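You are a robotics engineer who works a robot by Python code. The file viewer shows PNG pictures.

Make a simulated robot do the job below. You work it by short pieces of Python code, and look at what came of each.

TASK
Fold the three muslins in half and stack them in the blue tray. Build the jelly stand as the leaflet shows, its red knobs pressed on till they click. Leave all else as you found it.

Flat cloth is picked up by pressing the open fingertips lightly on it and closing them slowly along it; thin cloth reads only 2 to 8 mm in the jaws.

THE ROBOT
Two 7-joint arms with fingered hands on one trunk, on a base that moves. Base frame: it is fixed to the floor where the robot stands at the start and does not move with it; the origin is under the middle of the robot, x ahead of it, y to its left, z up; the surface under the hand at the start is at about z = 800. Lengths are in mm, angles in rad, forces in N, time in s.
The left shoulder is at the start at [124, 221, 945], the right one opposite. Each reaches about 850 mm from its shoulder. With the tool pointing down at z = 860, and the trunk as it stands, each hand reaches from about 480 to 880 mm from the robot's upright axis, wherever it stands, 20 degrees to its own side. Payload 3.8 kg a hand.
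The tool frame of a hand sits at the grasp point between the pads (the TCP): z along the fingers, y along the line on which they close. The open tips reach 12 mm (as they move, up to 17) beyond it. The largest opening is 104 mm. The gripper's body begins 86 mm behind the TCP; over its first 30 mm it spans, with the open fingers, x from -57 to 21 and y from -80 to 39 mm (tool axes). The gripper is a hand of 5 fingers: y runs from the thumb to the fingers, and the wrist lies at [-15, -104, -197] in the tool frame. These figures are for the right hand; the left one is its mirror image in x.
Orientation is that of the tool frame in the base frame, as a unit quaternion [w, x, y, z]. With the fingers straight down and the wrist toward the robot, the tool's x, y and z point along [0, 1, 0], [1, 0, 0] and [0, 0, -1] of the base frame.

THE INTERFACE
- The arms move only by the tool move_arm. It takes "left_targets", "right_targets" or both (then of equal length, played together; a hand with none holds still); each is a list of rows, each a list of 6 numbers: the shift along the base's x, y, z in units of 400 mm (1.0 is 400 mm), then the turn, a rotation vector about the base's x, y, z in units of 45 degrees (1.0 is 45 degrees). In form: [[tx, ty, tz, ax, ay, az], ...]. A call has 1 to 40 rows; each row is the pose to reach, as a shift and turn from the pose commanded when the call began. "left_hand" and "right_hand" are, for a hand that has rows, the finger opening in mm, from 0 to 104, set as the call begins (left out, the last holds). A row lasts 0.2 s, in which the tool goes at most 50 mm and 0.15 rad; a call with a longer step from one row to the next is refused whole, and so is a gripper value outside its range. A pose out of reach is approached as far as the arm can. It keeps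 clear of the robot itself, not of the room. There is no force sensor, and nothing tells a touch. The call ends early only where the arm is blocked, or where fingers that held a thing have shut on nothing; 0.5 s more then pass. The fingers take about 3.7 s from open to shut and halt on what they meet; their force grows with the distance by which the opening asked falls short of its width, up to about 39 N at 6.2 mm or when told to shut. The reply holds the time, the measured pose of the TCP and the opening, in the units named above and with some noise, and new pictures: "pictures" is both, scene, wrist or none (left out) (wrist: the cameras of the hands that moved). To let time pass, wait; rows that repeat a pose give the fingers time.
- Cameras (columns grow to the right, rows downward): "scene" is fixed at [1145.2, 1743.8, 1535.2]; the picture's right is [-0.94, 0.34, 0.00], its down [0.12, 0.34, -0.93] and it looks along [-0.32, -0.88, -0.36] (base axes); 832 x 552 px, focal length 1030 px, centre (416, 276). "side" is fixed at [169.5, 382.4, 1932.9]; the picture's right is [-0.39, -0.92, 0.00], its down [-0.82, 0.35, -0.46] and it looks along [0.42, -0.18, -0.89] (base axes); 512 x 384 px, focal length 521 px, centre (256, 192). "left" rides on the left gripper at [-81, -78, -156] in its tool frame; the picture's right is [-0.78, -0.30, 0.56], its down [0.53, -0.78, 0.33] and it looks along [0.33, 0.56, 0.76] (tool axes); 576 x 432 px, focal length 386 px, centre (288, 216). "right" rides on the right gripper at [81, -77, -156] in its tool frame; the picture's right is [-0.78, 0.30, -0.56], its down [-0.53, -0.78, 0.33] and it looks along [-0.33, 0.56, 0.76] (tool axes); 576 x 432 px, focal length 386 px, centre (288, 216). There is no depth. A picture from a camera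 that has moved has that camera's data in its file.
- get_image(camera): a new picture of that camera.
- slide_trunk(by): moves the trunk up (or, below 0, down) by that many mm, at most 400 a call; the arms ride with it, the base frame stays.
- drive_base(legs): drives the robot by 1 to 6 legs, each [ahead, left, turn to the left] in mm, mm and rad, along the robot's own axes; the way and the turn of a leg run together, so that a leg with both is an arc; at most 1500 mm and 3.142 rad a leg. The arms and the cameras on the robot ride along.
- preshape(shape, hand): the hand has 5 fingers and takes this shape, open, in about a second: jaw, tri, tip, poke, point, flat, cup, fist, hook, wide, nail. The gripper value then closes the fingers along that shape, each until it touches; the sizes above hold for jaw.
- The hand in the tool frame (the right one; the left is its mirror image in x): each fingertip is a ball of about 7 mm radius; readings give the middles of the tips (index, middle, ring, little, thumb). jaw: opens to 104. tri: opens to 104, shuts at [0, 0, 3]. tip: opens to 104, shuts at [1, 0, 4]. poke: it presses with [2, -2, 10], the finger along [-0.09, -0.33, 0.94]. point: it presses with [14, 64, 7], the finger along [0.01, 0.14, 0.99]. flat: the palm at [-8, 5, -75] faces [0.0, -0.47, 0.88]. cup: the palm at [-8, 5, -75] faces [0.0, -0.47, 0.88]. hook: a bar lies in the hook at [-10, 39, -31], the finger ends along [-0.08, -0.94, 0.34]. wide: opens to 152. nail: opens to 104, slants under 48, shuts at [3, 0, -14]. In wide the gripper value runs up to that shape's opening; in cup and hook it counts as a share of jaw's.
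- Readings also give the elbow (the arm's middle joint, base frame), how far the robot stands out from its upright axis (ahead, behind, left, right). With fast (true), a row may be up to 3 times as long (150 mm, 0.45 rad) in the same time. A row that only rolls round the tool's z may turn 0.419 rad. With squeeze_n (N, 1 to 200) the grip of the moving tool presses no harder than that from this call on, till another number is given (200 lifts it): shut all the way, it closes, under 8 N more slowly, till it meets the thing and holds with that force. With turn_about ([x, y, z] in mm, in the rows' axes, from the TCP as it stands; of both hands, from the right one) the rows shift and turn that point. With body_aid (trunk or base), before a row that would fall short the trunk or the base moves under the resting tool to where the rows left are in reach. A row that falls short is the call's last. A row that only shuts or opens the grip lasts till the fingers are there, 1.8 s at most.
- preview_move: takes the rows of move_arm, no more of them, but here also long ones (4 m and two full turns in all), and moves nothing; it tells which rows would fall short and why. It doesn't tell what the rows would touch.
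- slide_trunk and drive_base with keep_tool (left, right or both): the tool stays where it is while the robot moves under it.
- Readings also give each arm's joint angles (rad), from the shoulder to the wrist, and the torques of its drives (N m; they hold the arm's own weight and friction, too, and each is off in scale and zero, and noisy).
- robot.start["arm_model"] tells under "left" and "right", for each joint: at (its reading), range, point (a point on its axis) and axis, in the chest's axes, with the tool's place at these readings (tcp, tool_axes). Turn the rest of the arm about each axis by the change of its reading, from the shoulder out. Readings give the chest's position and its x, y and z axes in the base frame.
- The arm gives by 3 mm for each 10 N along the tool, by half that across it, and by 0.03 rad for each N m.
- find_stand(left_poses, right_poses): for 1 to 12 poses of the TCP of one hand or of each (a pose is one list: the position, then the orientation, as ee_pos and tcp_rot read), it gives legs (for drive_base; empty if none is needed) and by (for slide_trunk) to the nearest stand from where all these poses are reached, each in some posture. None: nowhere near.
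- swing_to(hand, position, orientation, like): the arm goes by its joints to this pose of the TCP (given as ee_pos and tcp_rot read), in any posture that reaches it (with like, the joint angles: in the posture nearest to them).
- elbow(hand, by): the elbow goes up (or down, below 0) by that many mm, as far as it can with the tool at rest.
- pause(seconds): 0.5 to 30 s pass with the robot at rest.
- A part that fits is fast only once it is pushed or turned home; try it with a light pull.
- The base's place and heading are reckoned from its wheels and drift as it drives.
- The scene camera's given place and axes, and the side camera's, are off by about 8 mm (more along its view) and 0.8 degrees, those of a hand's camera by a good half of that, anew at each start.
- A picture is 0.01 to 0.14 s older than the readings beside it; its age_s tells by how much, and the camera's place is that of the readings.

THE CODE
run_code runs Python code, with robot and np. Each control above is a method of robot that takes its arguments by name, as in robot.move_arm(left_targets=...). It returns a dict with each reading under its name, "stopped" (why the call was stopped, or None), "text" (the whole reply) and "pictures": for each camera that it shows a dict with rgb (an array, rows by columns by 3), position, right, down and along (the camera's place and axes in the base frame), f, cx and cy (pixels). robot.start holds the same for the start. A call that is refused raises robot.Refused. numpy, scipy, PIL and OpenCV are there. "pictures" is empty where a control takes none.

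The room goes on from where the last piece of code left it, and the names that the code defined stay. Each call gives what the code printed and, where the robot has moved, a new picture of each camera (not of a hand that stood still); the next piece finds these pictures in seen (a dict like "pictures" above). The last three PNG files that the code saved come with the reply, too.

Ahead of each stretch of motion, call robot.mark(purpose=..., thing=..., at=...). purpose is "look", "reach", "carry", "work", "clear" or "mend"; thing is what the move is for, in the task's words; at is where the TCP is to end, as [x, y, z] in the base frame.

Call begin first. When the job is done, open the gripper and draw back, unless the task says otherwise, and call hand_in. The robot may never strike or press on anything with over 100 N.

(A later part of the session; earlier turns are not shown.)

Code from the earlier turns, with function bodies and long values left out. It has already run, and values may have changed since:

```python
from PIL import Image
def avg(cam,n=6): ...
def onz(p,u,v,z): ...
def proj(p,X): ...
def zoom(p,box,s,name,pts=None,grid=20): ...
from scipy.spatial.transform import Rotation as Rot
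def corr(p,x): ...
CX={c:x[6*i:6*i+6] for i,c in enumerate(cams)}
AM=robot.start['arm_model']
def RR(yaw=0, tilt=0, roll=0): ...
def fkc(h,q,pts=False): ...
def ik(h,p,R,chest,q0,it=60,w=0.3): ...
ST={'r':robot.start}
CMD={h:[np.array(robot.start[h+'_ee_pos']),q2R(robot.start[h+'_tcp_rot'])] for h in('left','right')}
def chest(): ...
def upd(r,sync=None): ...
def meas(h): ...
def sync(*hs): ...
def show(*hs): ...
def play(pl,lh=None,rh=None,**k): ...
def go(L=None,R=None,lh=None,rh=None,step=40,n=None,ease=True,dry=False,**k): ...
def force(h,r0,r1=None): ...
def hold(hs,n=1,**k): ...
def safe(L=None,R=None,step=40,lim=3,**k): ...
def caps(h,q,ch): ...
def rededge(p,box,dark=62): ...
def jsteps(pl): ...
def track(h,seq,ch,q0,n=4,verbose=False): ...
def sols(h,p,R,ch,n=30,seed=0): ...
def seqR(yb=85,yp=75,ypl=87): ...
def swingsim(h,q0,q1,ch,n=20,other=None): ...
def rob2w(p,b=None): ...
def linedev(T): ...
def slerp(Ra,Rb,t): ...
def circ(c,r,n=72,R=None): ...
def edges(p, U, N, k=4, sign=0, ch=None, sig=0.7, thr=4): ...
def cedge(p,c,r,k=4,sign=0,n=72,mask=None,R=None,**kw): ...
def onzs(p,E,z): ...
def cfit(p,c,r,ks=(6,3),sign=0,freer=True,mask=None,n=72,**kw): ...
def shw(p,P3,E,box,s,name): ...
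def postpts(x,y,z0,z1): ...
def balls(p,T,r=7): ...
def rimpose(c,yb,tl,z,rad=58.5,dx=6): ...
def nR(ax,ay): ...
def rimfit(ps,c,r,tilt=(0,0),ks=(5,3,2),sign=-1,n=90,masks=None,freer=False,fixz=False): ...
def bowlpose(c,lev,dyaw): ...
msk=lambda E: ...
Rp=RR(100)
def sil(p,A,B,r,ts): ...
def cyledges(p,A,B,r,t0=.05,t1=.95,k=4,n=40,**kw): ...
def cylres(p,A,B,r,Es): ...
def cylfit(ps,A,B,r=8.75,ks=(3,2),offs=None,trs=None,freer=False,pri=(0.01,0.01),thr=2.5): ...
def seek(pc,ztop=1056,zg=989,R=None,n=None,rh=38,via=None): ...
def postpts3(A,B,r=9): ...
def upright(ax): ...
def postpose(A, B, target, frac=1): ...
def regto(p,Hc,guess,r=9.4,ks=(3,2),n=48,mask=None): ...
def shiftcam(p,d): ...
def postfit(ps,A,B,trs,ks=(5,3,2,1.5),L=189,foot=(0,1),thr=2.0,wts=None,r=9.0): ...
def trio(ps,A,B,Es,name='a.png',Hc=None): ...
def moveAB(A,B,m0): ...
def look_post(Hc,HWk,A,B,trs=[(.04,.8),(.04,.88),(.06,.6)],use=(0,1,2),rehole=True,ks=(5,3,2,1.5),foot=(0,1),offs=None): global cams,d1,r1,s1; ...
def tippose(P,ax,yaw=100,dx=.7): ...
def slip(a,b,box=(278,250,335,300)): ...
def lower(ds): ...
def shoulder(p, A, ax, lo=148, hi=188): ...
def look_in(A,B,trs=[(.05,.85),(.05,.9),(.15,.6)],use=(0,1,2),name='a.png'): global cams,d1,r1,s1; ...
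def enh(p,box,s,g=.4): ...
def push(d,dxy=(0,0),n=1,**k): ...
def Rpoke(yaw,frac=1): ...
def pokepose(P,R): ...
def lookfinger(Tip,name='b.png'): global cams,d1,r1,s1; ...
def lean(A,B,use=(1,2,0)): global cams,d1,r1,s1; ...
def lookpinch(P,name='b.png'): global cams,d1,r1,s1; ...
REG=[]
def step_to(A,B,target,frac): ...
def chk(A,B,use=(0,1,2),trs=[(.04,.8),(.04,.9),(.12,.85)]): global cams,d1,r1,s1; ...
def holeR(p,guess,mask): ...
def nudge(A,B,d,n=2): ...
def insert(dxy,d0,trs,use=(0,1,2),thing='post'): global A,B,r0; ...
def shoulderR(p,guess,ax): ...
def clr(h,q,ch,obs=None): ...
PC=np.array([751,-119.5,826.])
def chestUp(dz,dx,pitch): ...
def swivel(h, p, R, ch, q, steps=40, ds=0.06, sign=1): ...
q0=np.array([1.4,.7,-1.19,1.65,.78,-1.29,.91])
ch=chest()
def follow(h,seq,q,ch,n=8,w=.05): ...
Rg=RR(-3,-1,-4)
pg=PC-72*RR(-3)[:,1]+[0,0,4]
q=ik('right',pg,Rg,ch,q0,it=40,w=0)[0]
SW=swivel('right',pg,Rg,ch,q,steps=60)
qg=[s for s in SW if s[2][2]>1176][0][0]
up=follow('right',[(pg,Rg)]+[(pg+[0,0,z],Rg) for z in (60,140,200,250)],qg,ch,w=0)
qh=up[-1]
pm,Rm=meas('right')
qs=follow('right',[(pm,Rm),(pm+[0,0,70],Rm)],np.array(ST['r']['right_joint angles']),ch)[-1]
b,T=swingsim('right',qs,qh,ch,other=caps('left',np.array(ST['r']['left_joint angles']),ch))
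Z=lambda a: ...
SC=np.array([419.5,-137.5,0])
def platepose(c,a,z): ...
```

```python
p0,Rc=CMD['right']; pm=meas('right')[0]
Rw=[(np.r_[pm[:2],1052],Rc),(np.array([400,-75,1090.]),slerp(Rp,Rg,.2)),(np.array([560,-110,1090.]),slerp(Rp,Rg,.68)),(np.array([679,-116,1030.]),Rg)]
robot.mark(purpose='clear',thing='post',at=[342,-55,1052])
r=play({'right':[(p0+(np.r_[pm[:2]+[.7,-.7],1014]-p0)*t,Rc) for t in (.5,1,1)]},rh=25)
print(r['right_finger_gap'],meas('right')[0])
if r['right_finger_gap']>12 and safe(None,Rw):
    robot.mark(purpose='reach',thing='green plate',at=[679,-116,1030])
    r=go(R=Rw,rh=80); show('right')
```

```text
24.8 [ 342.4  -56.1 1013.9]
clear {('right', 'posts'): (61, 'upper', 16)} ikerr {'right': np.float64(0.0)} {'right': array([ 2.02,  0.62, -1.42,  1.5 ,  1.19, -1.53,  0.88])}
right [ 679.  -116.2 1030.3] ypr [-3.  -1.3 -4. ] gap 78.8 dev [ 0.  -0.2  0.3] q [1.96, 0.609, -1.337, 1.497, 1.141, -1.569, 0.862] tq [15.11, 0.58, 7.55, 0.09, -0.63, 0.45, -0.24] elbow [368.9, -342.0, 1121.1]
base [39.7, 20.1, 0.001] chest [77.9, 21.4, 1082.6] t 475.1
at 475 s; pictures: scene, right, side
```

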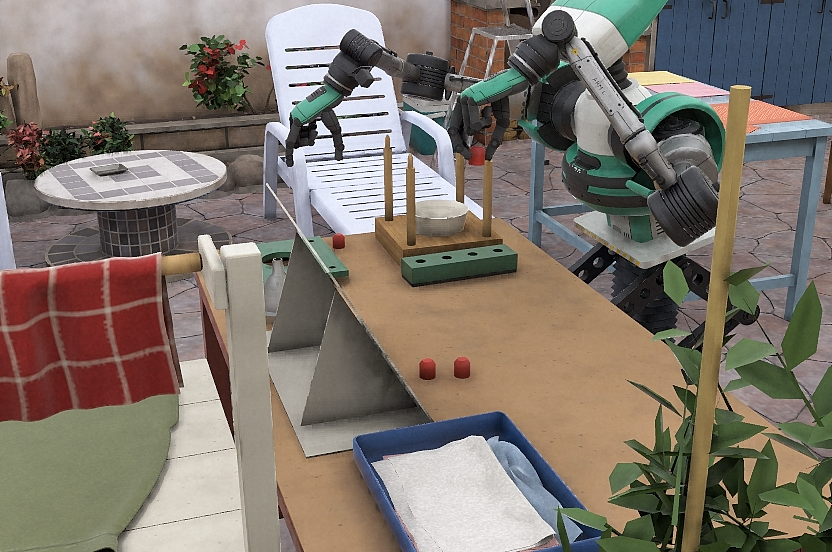

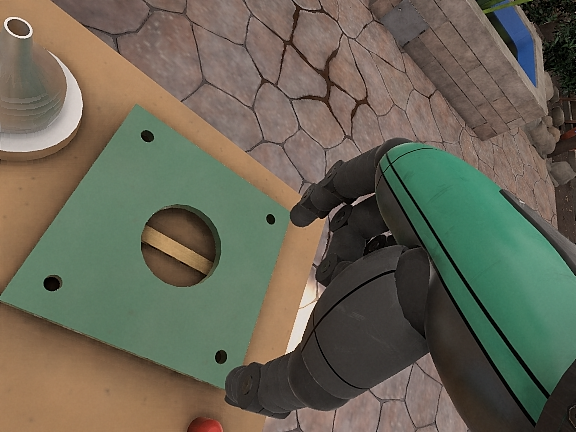

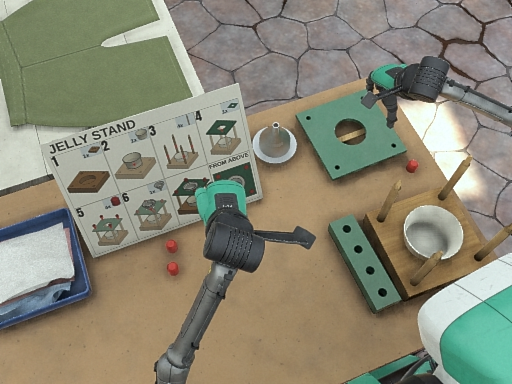

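```python
rA=corr(avg('right',6),CX['right']); sA=corr(avg('scene',6),CX['scene']); dA=corr(avg('side',6),CX['side'])
hp=np.array([[147.3,135.7],[270.5,219],[52.5,283.3],[221,356.7]])
for z in (826,829,832,835):
    P=np.array([onz(rA,u,v,z) for u,v in hp]); print(z,P[:,:2].round(1).tolist(),[round(np.linalg.norm(P[i]-P[j]),1) for i,j in((0,1),(2,3),(0,2),(1,3))],P.mean(0).round(1))
zoom(rA,(120,185,240,305),8,'a.png',grid=10)
zoom(rA,(0,260,260,432),5,'b.png',grid=20)
zoom(sA,(370,120,520,260),7,'c.png',grid=10)
```

```text
826 [[842.7, -38.3], [841.6, -202.4], [676.3, -39.0], [677.0, -201.9]] [np.float64(164.1), np.float64(162.9), np.float64(166.4), np.float64(164.6)] [ 759.4 -120.4  826. ]
829 [[840.8, -38.2], [839.7, -200.8], [675.7, -38.8], [676.4, -200.4]] [np.float64(162.7), np.float64(161.6), np.float64(165.0), np.float64(163.2)] [ 758.2 -119.6  829. ]
832 [[838.8, -38.0], [837.7, -199.3], [675.2, -38.7], [675.9, -198.9]] [np.float64(161.3), np.float64(160.2), np.float64(163.6), np.float64(161.8)] [ 756.9 -118.7  832. ]
835 [[836.9, -37.9], [835.8, -197.8], [674.6, -38.6], [675.3, -197.4]] [np.float64(159.9), np.float64(158.8), np.float64(162.2), np.float64(160.5)] [ 755.6 -117.9  835. ]
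at 475 s; pictures: a.png, b.png, c.png
```

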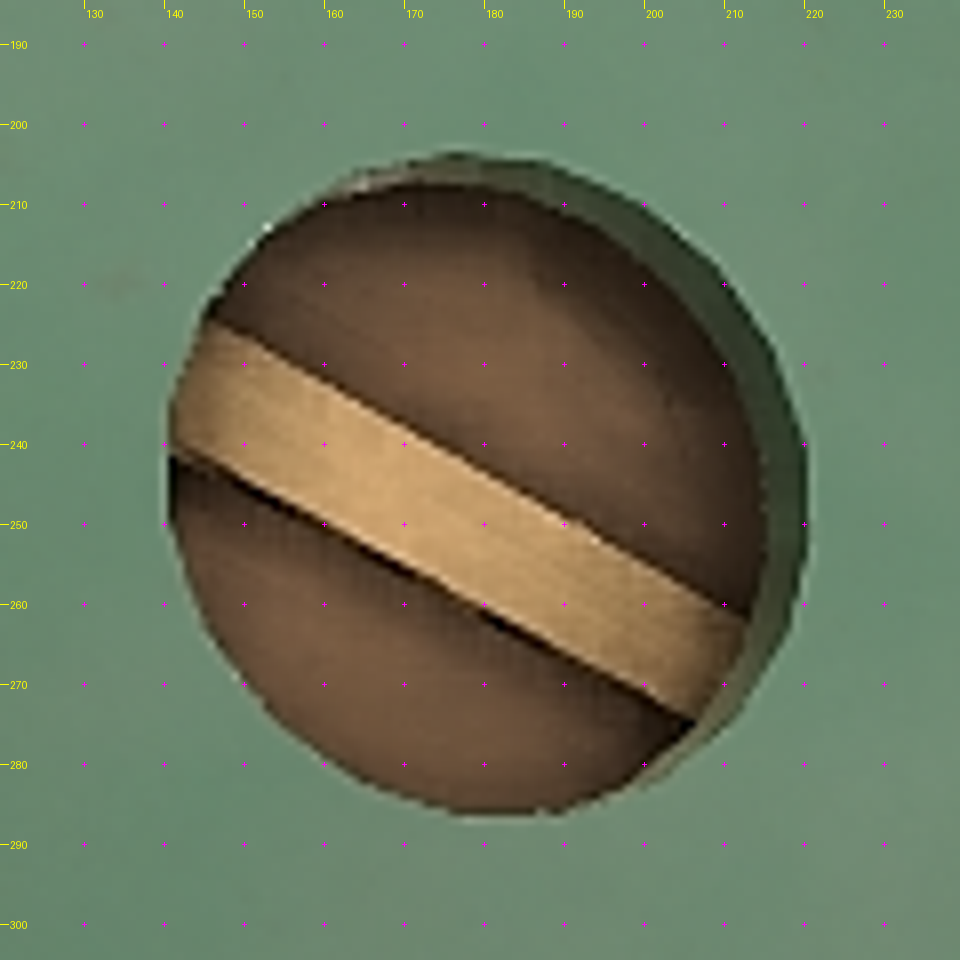

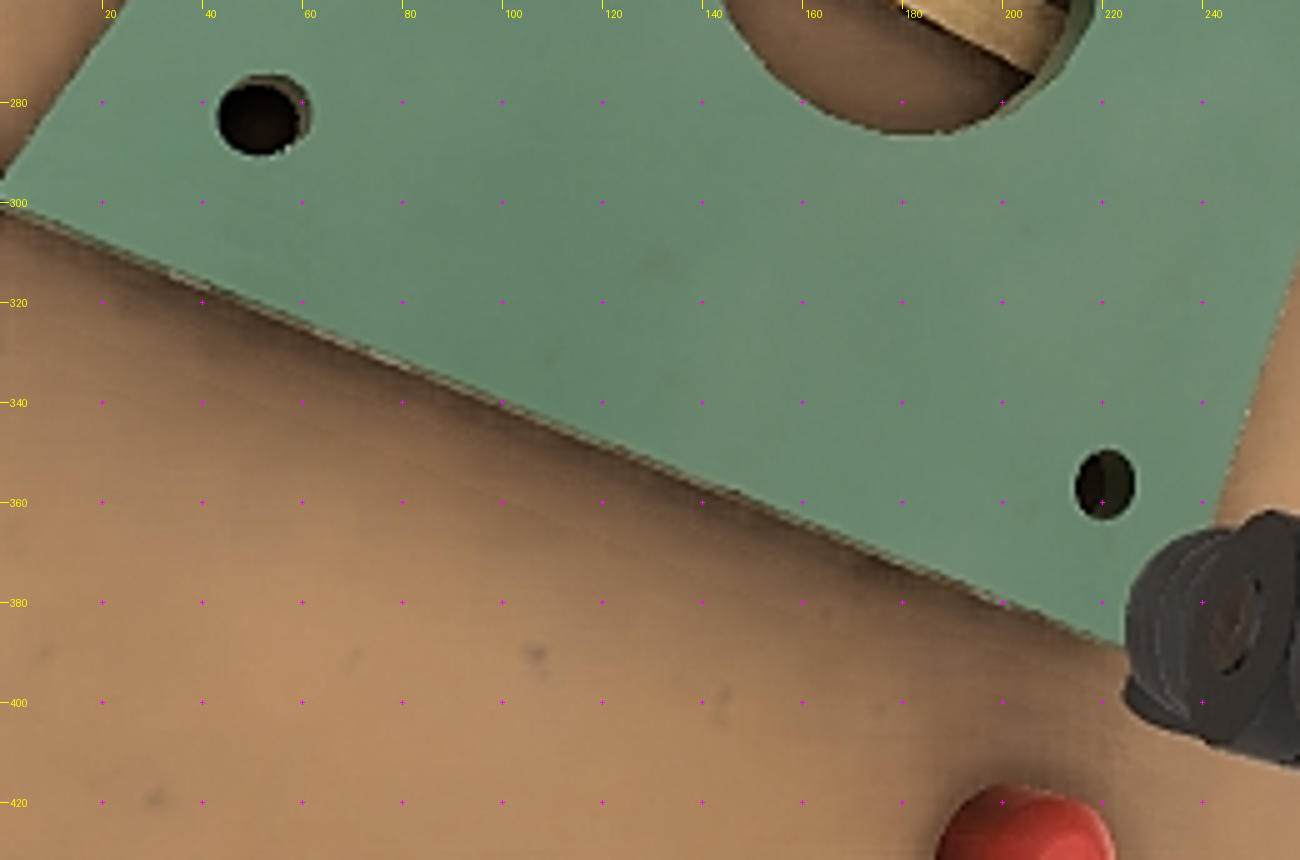

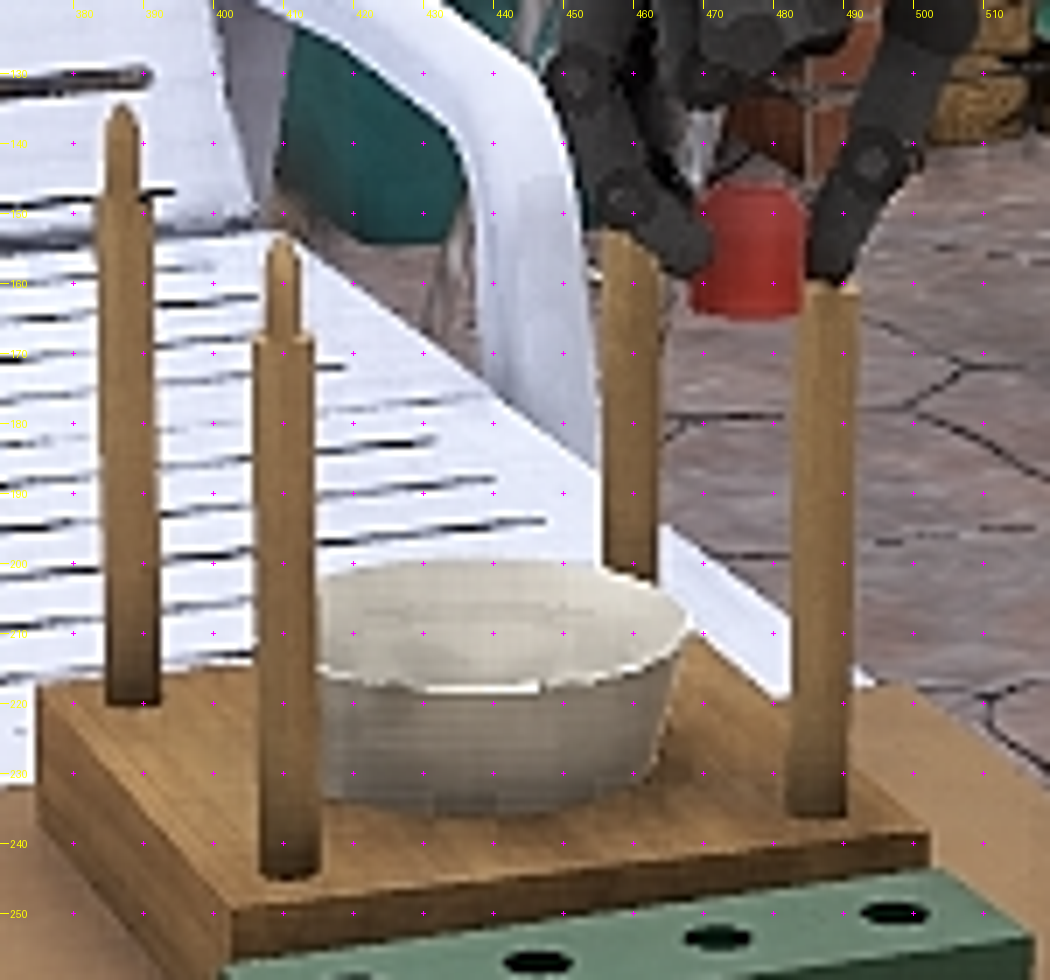

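```python
def zat(p,xy,u,v):
    zs=np.arange(820,1080,.1); U=proj(p,np.c_[np.tile(xy,(len(zs),1)),zs]); i=np.abs(U[:,1]-v).argmin(); return round(zs[i],1),round(U[i,0]-u,1)
for k,n,u,v in[(0,'sh1',410,167.9),(0,'tip1',410,153.4),(1,'sh2',387.5,148.2),(1,'tip2',387,134.3),(2,'sh4',487.6,160.3)]: print(n,zat(sA,REG[k][0][:2],u,v))
def plateholes(p,z,G,r=6.2):
    out=[]
    for g in G:
        c_,rr,res,E=cfit(p,np.r_[g[:2],z],r,ks=(3,2),sign=1,n=40); out.append(np.r_[c_[:2],rr,res])
    return np.array(out)
G=np.array([onz(rA,u,v,835) for u,v in hp]); print(plateholes(rA,835,G))
c_,rr,res,E=cfit(rA,np.r_[G.mean(0)[:2],835],40,ks=(3,2),sign=1); print(c_,rr,res)
for t in (8,10,12):
    print(t,[round(float(np.linalg.norm(onz(rA,u,v,835-t)[:2]-c_[:2])),1) for u,v in [(215.3,247),(200,217.3),(210,230.5),(185,208.6)]])
print([onz(rA,u,v,825).round(1) for u,v in [(146,224.5),(212.5,262),(141,240.5),(206,274.5)]])
print('edge',[onz(rA,u,v,835).round(1) for u,v in [(40,316),(200,379.3)]])
```

```text
sh1 (np.float64(999.4), np.float64(-0.0))
tip1 (np.float64(1028.1), np.float64(-0.2))
sh2 (np.float64(999.0), np.float64(-0.1))
tip2 (np.float64(1028.3), np.float64(0.1))
sh4 (np.float64(1000.4), np.float64(0.1))
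[[ 8.366e+02 -3.770e+01  6.400e+00  8.000e-02]
 [ 8.358e+02 -1.974e+02  6.200e+00  7.000e-02]
 [ 6.752e+02 -3.830e+01  6.300e+00  9.000e-02]
 [ 6.754e+02 -1.970e+02  6.300e+00  4.000e-02]]
[ 755.5 -117.8  835. ] 40.8 0.2
8 [38.7, 39.0, 38.1, 40.0]
10 [39.8, 40.1, 39.3, 40.9]
12 [40.9, 41.2, 40.5, 41.7]
[array([758.6, -79.9, 825. ]), array([ 758.4, -156.3,  825. ]), array([742.4, -83. , 825. ]), array([ 743.3, -155.1,  825. ])]
edge [array([650. , -43.6, 835. ]), array([ 650.5, -185.1,  835. ])]
at 475 s; pictures: none, as the robot has not moved
```

```python
PC=np.array([755.7,-117.7,829.3]); pg=np.r_[PC[:2]-73*RR(-3)[:2,1],832.5]
robot.mark(purpose='reach',thing='green plate',at=list(pg))
r=upd(robot.preshape(shape='tri',hand='right'))
r=upd(robot.elbow(hand='right',by=115)); show('right')
ch=chest(); q=np.array(r['right_joint angles'])
follow('right',[(meas('right')[0],Rg),(pg+[0,0,70],Rg),(pg,Rg)],q,ch,w=0)
```

```text
right [ 678.8 -115.9 1029.5] ypr [-2.9 -1.1 -4.2] gap 101.8 dev [-0.2  0.1 -0.5] q [2.529, 0.529, -2.126, 1.503, 1.646, -1.15, 0.941] tq [14.02, -0.16, 6.73, -3.91, -0.6, 0.2, -0.22] elbow [327.0, -323.8, 1236.0]
base [39.7, 20.1, 0.001] chest [78.9, 21.1, 1080.9] t 477.7
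[ 683. -114.  902.] 0.0 [ 2.37  0.52 -2.25  1.61  1.43 -0.95  1.17] 0.32 [ 352. -324. 1199.] (52, 'j6', 'posts')
[ 683. -114.  832.] 0.0 [ 2.26  0.49 -2.31  1.61  1.29 -0.86  1.31] 0.26 [ 368. -317. 1173.] (32, 'j6', 'posts')
at 478 s; pictures: scene, right, side
```

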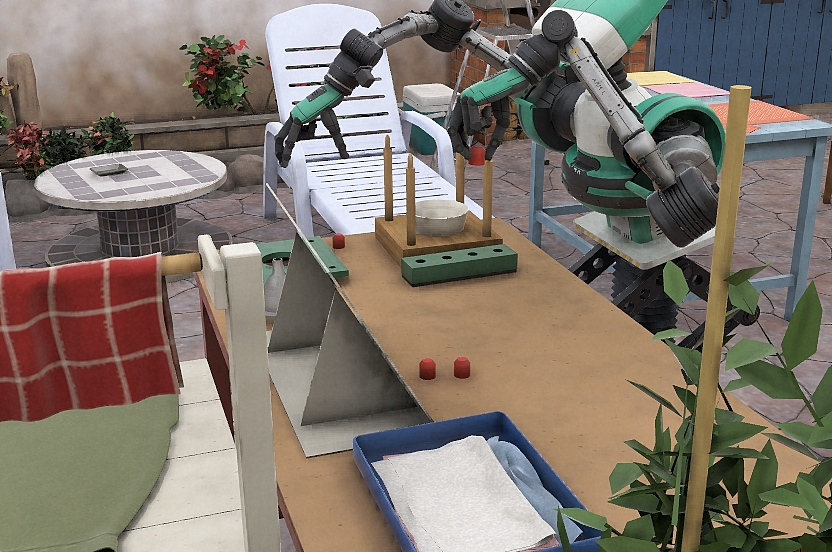

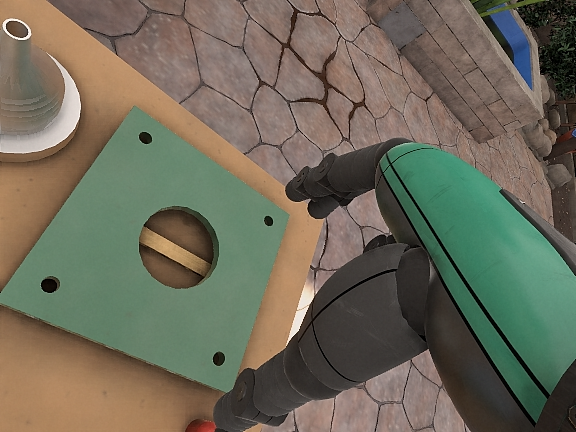

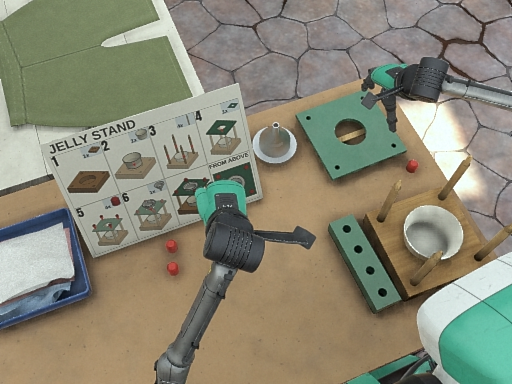

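```python
sync('right')
r=go(R=[(pg+[0,0,56],Rg)],rh=80); show('right')
ch=chest(); q=np.array(r['right_joint angles']); print(clr('right',q,ch))
follow('right',[(meas('right')[0],Rg),(pg,Rg)],q,ch,w=0)
rB=corr(avg('right',4),CX['right']); print(r['right_fingertips'])
G=plateholes(rA,835,G); 
U=proj(rB,np.c_[G[:,:2],np.full(4,835)]); print(U.round(1))
zoom(rB,(0,0,576,432),2,'a.png',pts=np.vstack([U,proj(rB,circ(np.r_[PC[:2],835],40.8,36))]),grid=0)
```

```text
right [ 682.8 -114.4  889.3] ypr [-3.  -0.9 -3.8] gap 77.9 dev [-0.  -0.5  0.8] q [2.286, 0.562, -2.169, 1.613, 1.34, -0.986, 1.183] tq [14.48, -0.55, 6.98, -2.99, -0.62, 0.25, -0.17] elbow [356.0, -333.9, 1180.0]
base [39.7, 20.1, 0.001] chest [77.6, 21.3, 1082.4] t 479.1
(45, 'j6', 'posts')
[ 683. -114.  832.] 0.0 [ 2.19  0.53 -2.22  1.6   1.23 -0.92  1.28] 0.35 [ 368. -326. 1158.] (26, 'fore2', 'posts')
[[9.4, 41.7, 4.6], [-9.0, 43.3, 3.7], [-25.7, -7.3, -56.9], [-36.0, -8.0, -63.5], [-0.4, -43.4, 3.6]]
[[212.1  57.6]
 [360.9 180.8]
 [ 95.3 249.6]
 [321.6 362. ]]
at 479 s; pictures: scene, right, side, a.png
```

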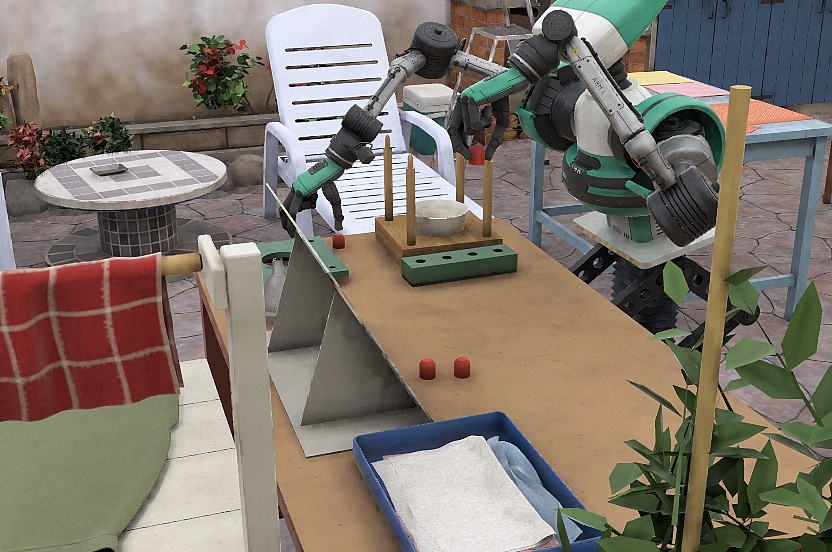

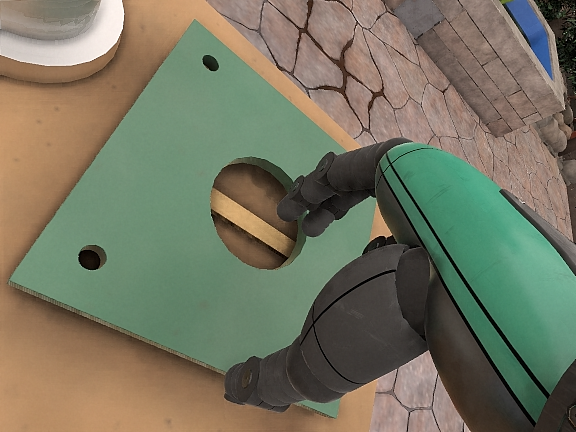

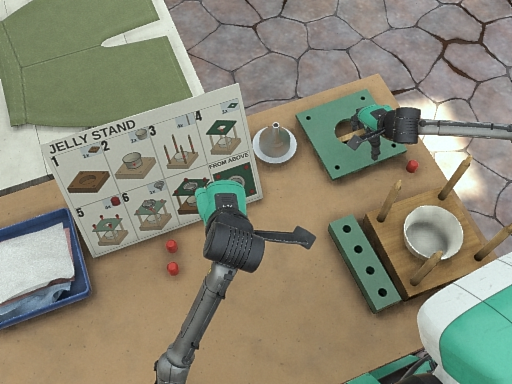

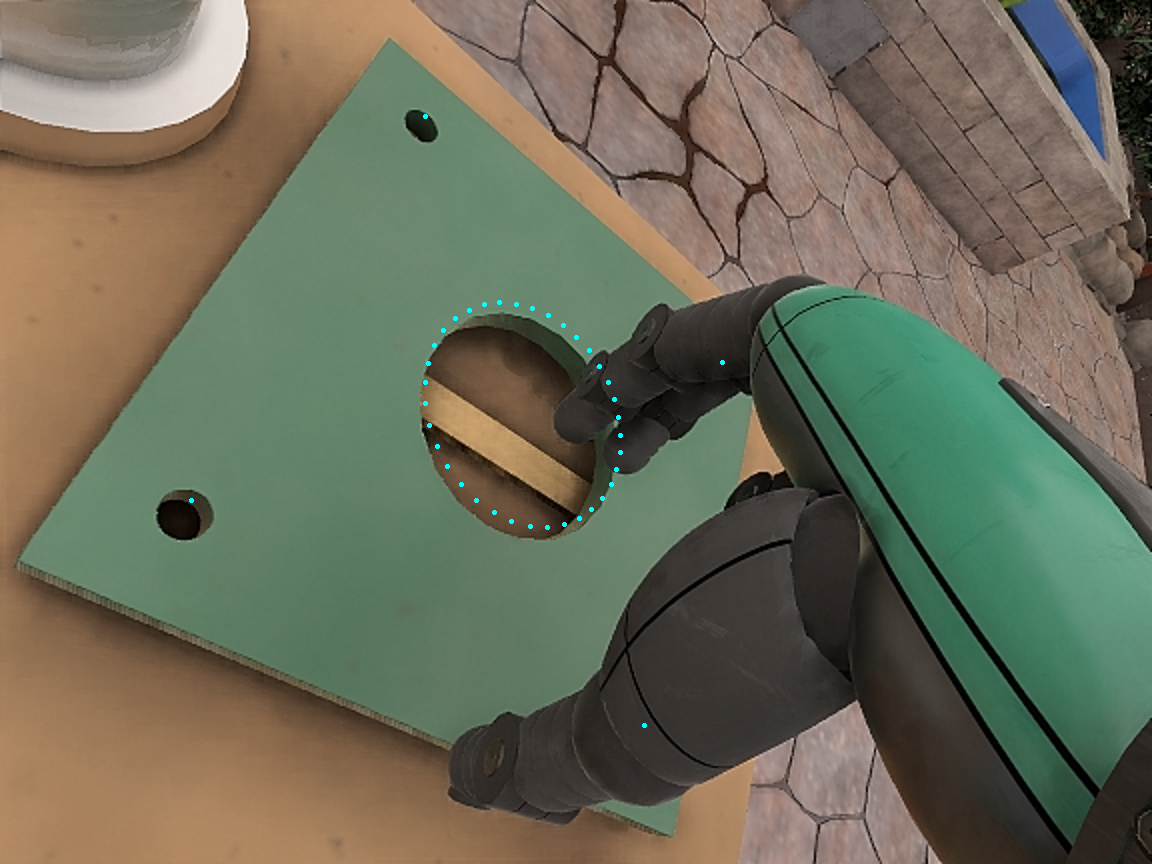

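```python
rB=corr(avg('right',6),CX['right'])
for z in (829,832,835):
    Gb=plateholes(rB,z,[onz(rB,210.5,63,z),onz(rB,92.5,257.3,z)])
    c_,rr,res,E=cfit(rB,np.r_[onz(rB,261,213,z)[:2],z],40.5,ks=(5,3,2),sign=1,mask=lambda E:~((E[:,0]>283)&(E[:,1]>170)&(E[:,1]<240)))
    print(z,Gb[:,:3].round(1).tolist(),np.linalg.norm(Gb[0,:2]-Gb[1,:2]).round(1),c_,rr,res,'edge',[onz(rB,u,v,z)[:2].round(1) for u,v in[(8,281),(222,370.5),(338,416.5)]])
zoom(rB,(0,230,130,340),8,'a.png',grid=10)
dB=corr(avg('side',5),CX['side'])
p0,R=meas('right'); T=np.array(ST['r']['right_fingertips'])@R.T+p0; print(T[[0,1,4]].round(1))
zoom(dB,(320,95,420,195),8,'b.png',pts=proj(shiftcam(dB,np.array([-2.5,11.5,6.5])),T[[0,1,4]]),grid=10)
```

```text
829 [[837.9, -38.9, 6.6], [673.0, -39.3, 6.6]] 164.9 [ 754.8 -120.6  829. ] 41.6 0.19 edge [array([646.9, -14.4]), array([ 647.3, -131.1]), array([ 649. , -226.3])]
832 [[834.7, -38.6, 6.5], [672.2, -39.1, 6.5]] 162.5 [ 752.8 -119.2  832. ] 41.1 0.19 edge [array([646.4, -14.5]), array([ 646.8, -129.5]), array([ 648.5, -223.4])]
835 [[831.5, -38.4, 6.4], [671.3, -38.8, 6.4]] 160.2 [ 750.7 -117.8  835. ] 40.5 0.19 edge [array([645.9, -14.6]), array([ 646.3, -128. ]), array([ 648. , -220.5])]
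[[ 724.8 -107.5  883.5]
 [ 725.5 -125.9  885.5]
 [ 639.4 -112.7  886.4]]
at 479 s; pictures: a.png, b.png
```

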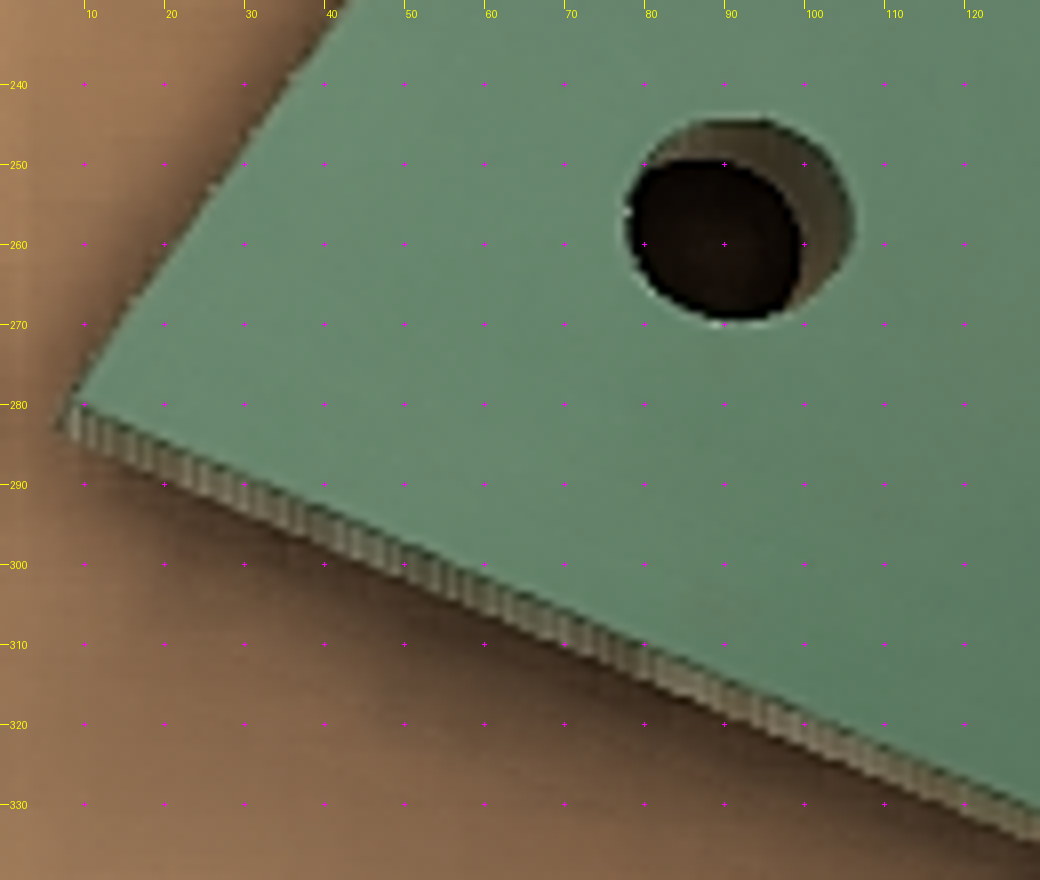

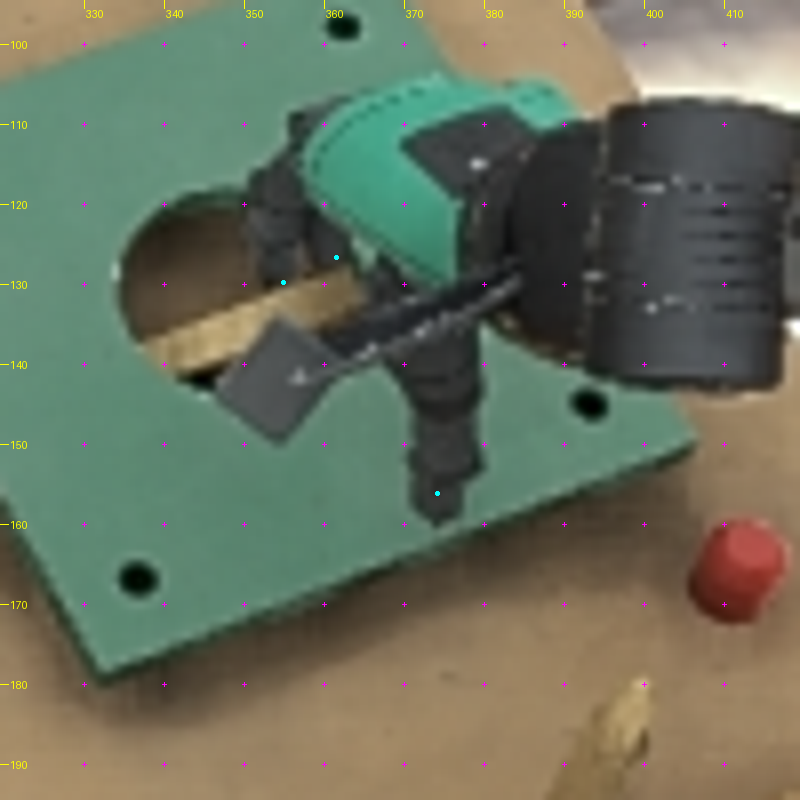

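```python
PC=np.array([751.2,-118.2,828.]); pg=np.array([679.2,-114.5,832.0])
r0=ST['r']
r=go(R=[(pg+[0,0,28],Rg),(pg,Rg)],rh=88,n=5); show('right')
ch=chest(); q=np.array(r['right_joint angles']); print(clr('right',q,ch),force('right',r0),r['right_fingertips'])
rC=corr(avg('right',4),CX['right']); p0,R=meas('right'); T=np.array(ST['r']['right_fingertips'])@R.T+p0; print(T[[0,1,4]].round(1))
zoom(rC,(200,130,400,432),3,'a.png',grid=0)
```

```text
right [ 679.3 -114.1  832.3] ypr [-3.  -0.9 -3.8] gap 88.4 dev [0.1 0.4 0.3] q [2.155, 0.574, -2.154, 1.625, 1.19, -0.958, 1.274] tq [15.75, 0.39, 7.2, -2.05, -0.56, 0.07, -0.22] elbow [366.0, -336.1, 1146.9]
base [39.7, 20.1, 0.001] chest [78.0, 21.4, 1081.2] t 480.8
(18, 'fore2', 'posts') [ 3.2  1.  -3.3] [[9.2, 51.3, 4.2], [-9.5, 51.5, 4.4], [-25.2, -7.5, -55.4], [-36.5, -8.0, -61.3], [-0.3, -51.4, 3.0]]
[[ 730.9 -107.9  826.7]
 [ 730.1 -126.6  827.7]
 [ 627.9 -111.9  830.1]]
at 481 s; pictures: scene, right, side, a.png
```

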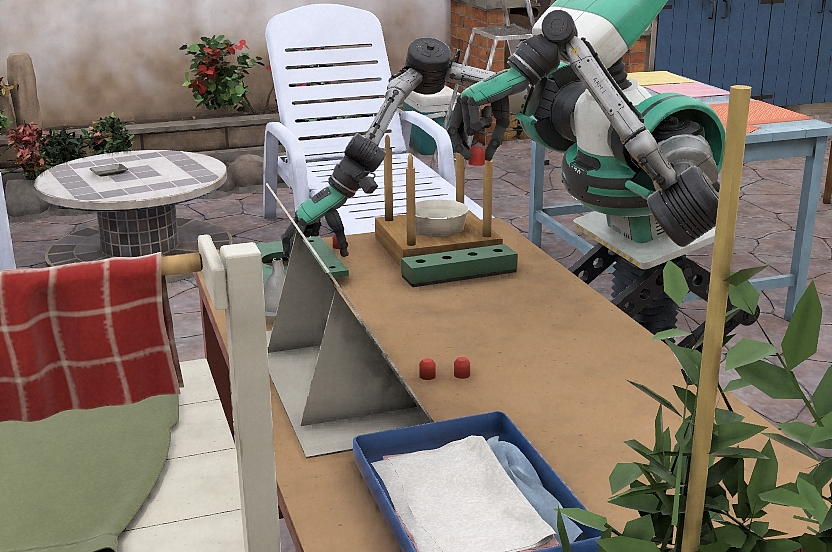

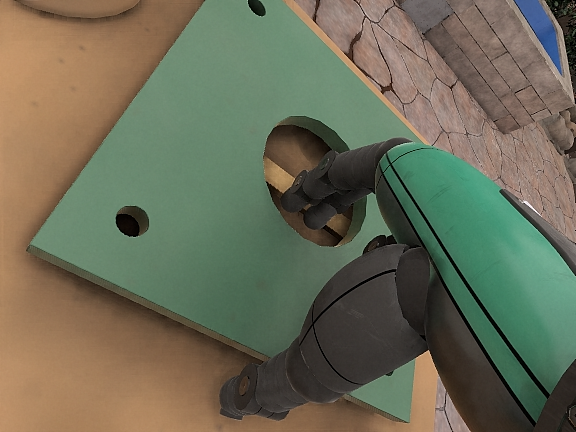

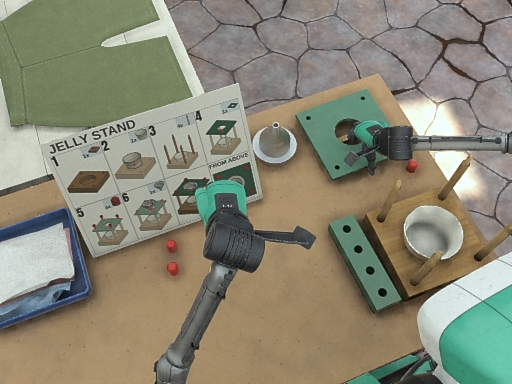

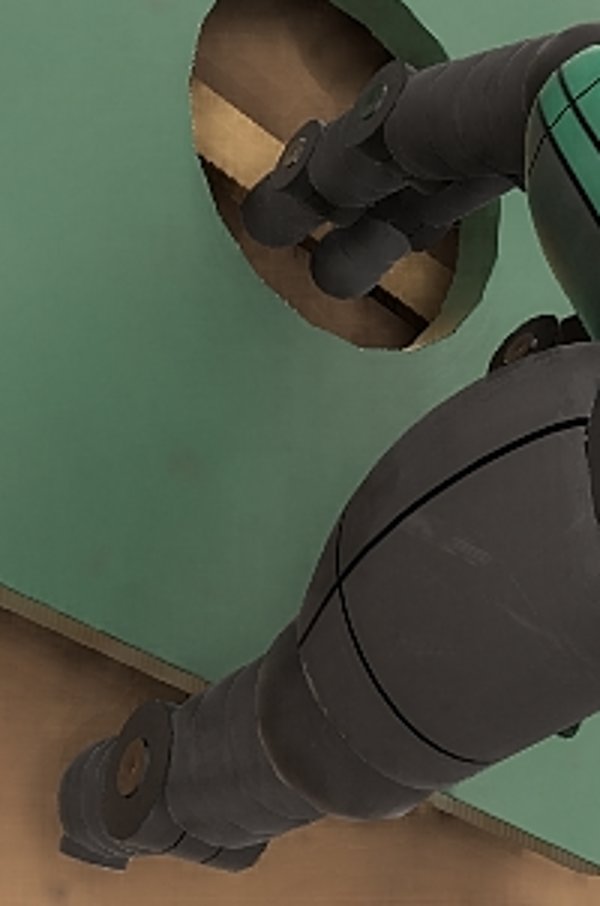

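```python
for z in (829,832,835):
    Gb=plateholes(rC,z,[onz(rC,257,7,z),onz(rC,133,221,z)])
    print(z,Gb[:,:3].round(1).tolist(),np.linalg.norm(Gb[0,:2]-Gb[1,:2]).round(1),'corner',[onz(rC,u,v,z)[:2].round(1) for u,v in[(28.5,244.5),(411,421.5)]])
zoom(rC,(10,220,110,300),9,'a.png',grid=10)
zoom(rC,(350,370,450,432),9,'b.png',grid=10)
sC=corr(avg('scene',6),CX['scene'])
zoom(sC,(305,225,365,290),13,'c.png',pts=np.vstack(balls(shiftcam(sC,np.array([-2.5,11.5,6.5])),T[[4]])) if False else proj(shiftcam(sC,np.array([-2.5,11.5,6.5])),T[[4]]+np.array([[0,0,0],[0,0,-7]])),grid=10)
```

```text
829 [[839.5, -39.8, 6.6], [673.3, -40.1, 6.6]] 166.2 corner [array([647.3, -14.6]), array([ 648.4, -227.5])]
832 [[835.1, -39.4, 6.5], [672.1, -39.7, 6.5]] 163.0 corner [array([646.5, -14.7]), array([ 647.7, -223.6])]
835 [[830.7, -39.1, 6.4], [670.9, -39.4, 6.4]] 159.8 corner [array([645.8, -14.8]), array([ 646.9, -219.6])]
at 481 s; pictures: a.png, b.png, c.png
```

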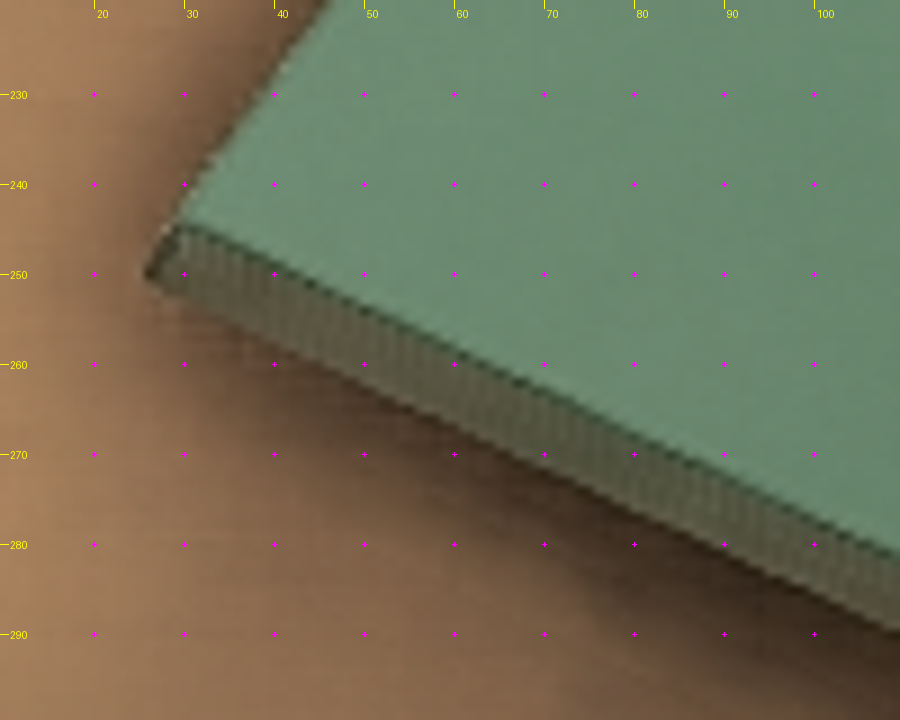

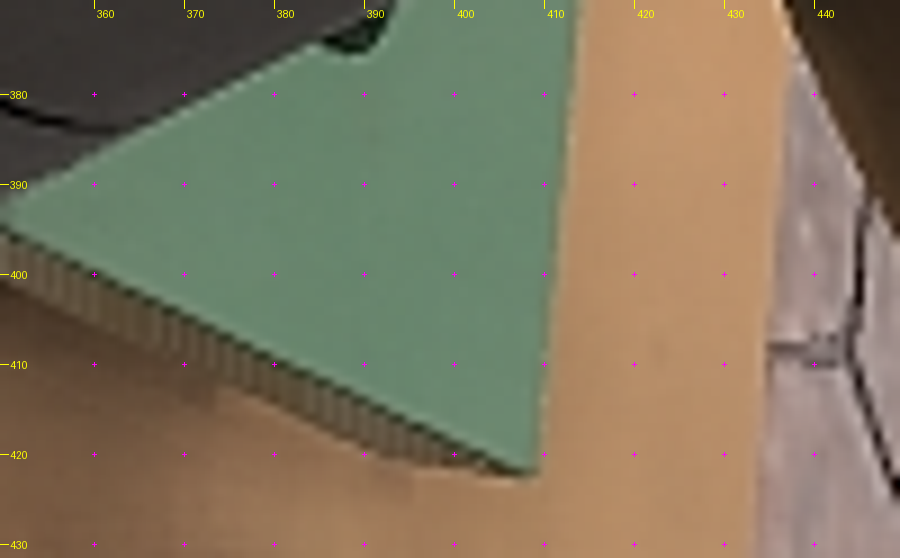

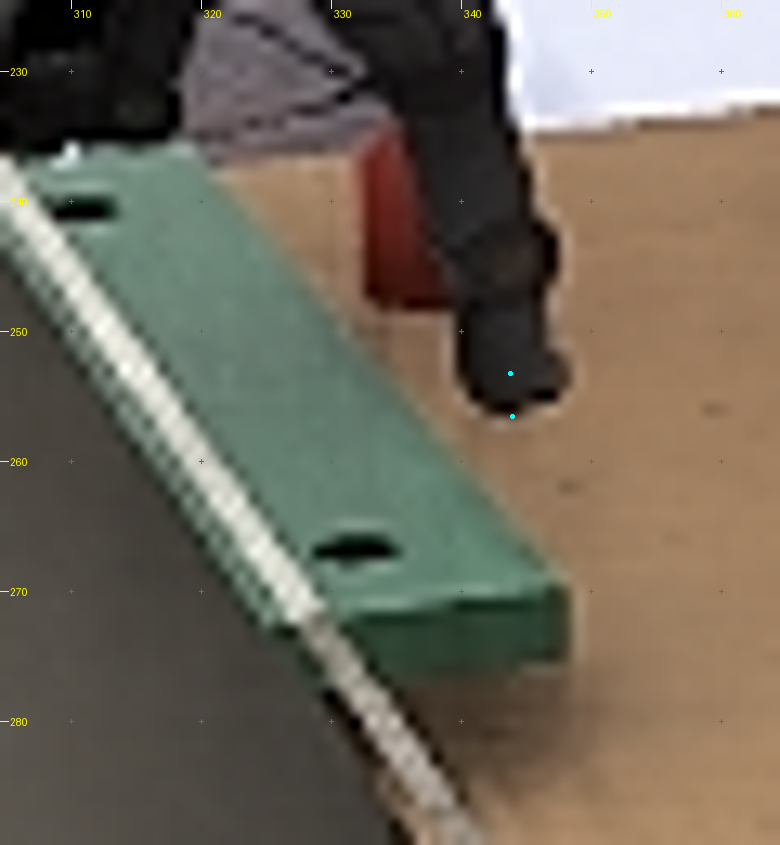

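```python
r=hold(['right'],4,rh=0,squeeze_n=30); print(r['stopped'],r['right_finger_gap'],r['right_fingertips'],meas('right')[0])
r0=r
rD=corr(avg('right',3),CX['right'])
zoom(rD,(200,130,400,432),3,'a.png',grid=0)
```

```text
None 51.0 [[8.1, 33.9, 4.8], [-9.3, 34.8, 3.3], [-24.8, -6.5, -64.3], [-35.6, -8.4, -68.9], [-0.2, -38.5, 3.1]] [ 679.4 -114.1  832.3]
at 483 s; pictures: scene, right, side, a.png
```

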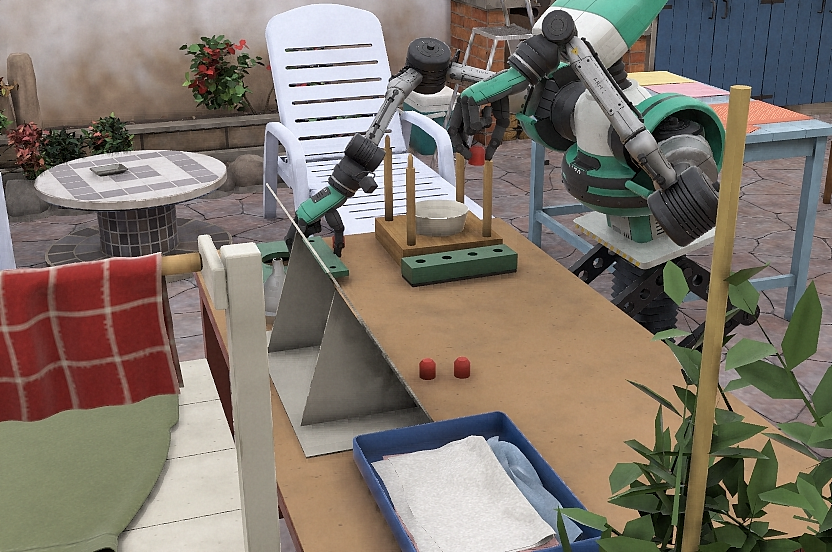

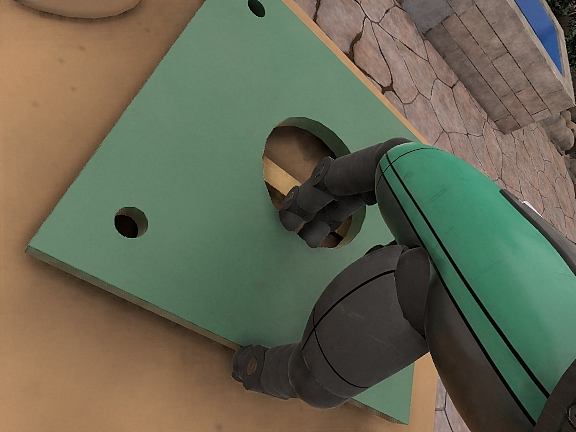

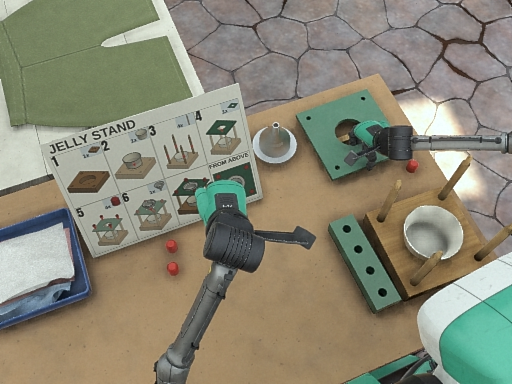

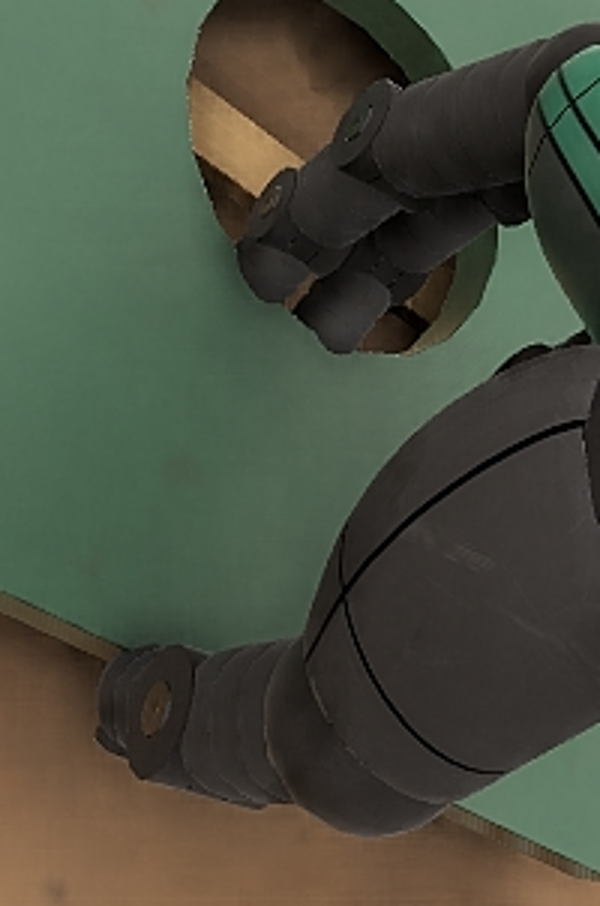

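```python
rD=corr(avg('right',6),CX['right']); sD=corr(avg('scene',6),CX['scene'])
p0,R=meas('right'); T=np.array(ST['r']['right_fingertips'])@R.T+p0; print(T[[0,1,4]].round(1))
im=shw(rD,balls(rD,T[[0,1]]),None,(265,185,345,260),11,None); 
a=np.array(Image.fromarray(rD['rgb']).crop((265,185,345,260)).resize((880,825),Image.BICUBIC)).astype(float)
im2=Image.fromarray((255*(a/255)**.55).astype(np.uint8)); o=Image.new('RGB',(1760,825)); o.paste(im,(0,0)); o.paste(im2,(880,0)); o.save('a.png')
a=np.array(Image.fromarray(rD['rgb']).crop((215,325,295,400)).resize((880,825),Image.BICUBIC)).astype(float)
im=shw(rD,balls(rD,T[[4]]),None,(215,325,295,400),11,None); im2=Image.fromarray((255*(a/255)**.55).astype(np.uint8)); o=Image.new('RGB',(1760,825)); o.paste(im,(0,0)); o.paste(im2,(880,0)); o.save('b.png')
zoom(sD,(305,225,365,290),13,'c.png',pts=proj(shiftcam(sD,np.array([-2.5,11.5,6.5])),T[[4]]+np.array([[0,0,0],[0,0,-7]])),grid=10)
```

```text
[[ 713.6 -108.   826.4]
 [ 713.6 -125.3  829. ]
 [ 640.9 -112.6  829.9]]
at 483 s; pictures: a.png, b.png, c.png
```

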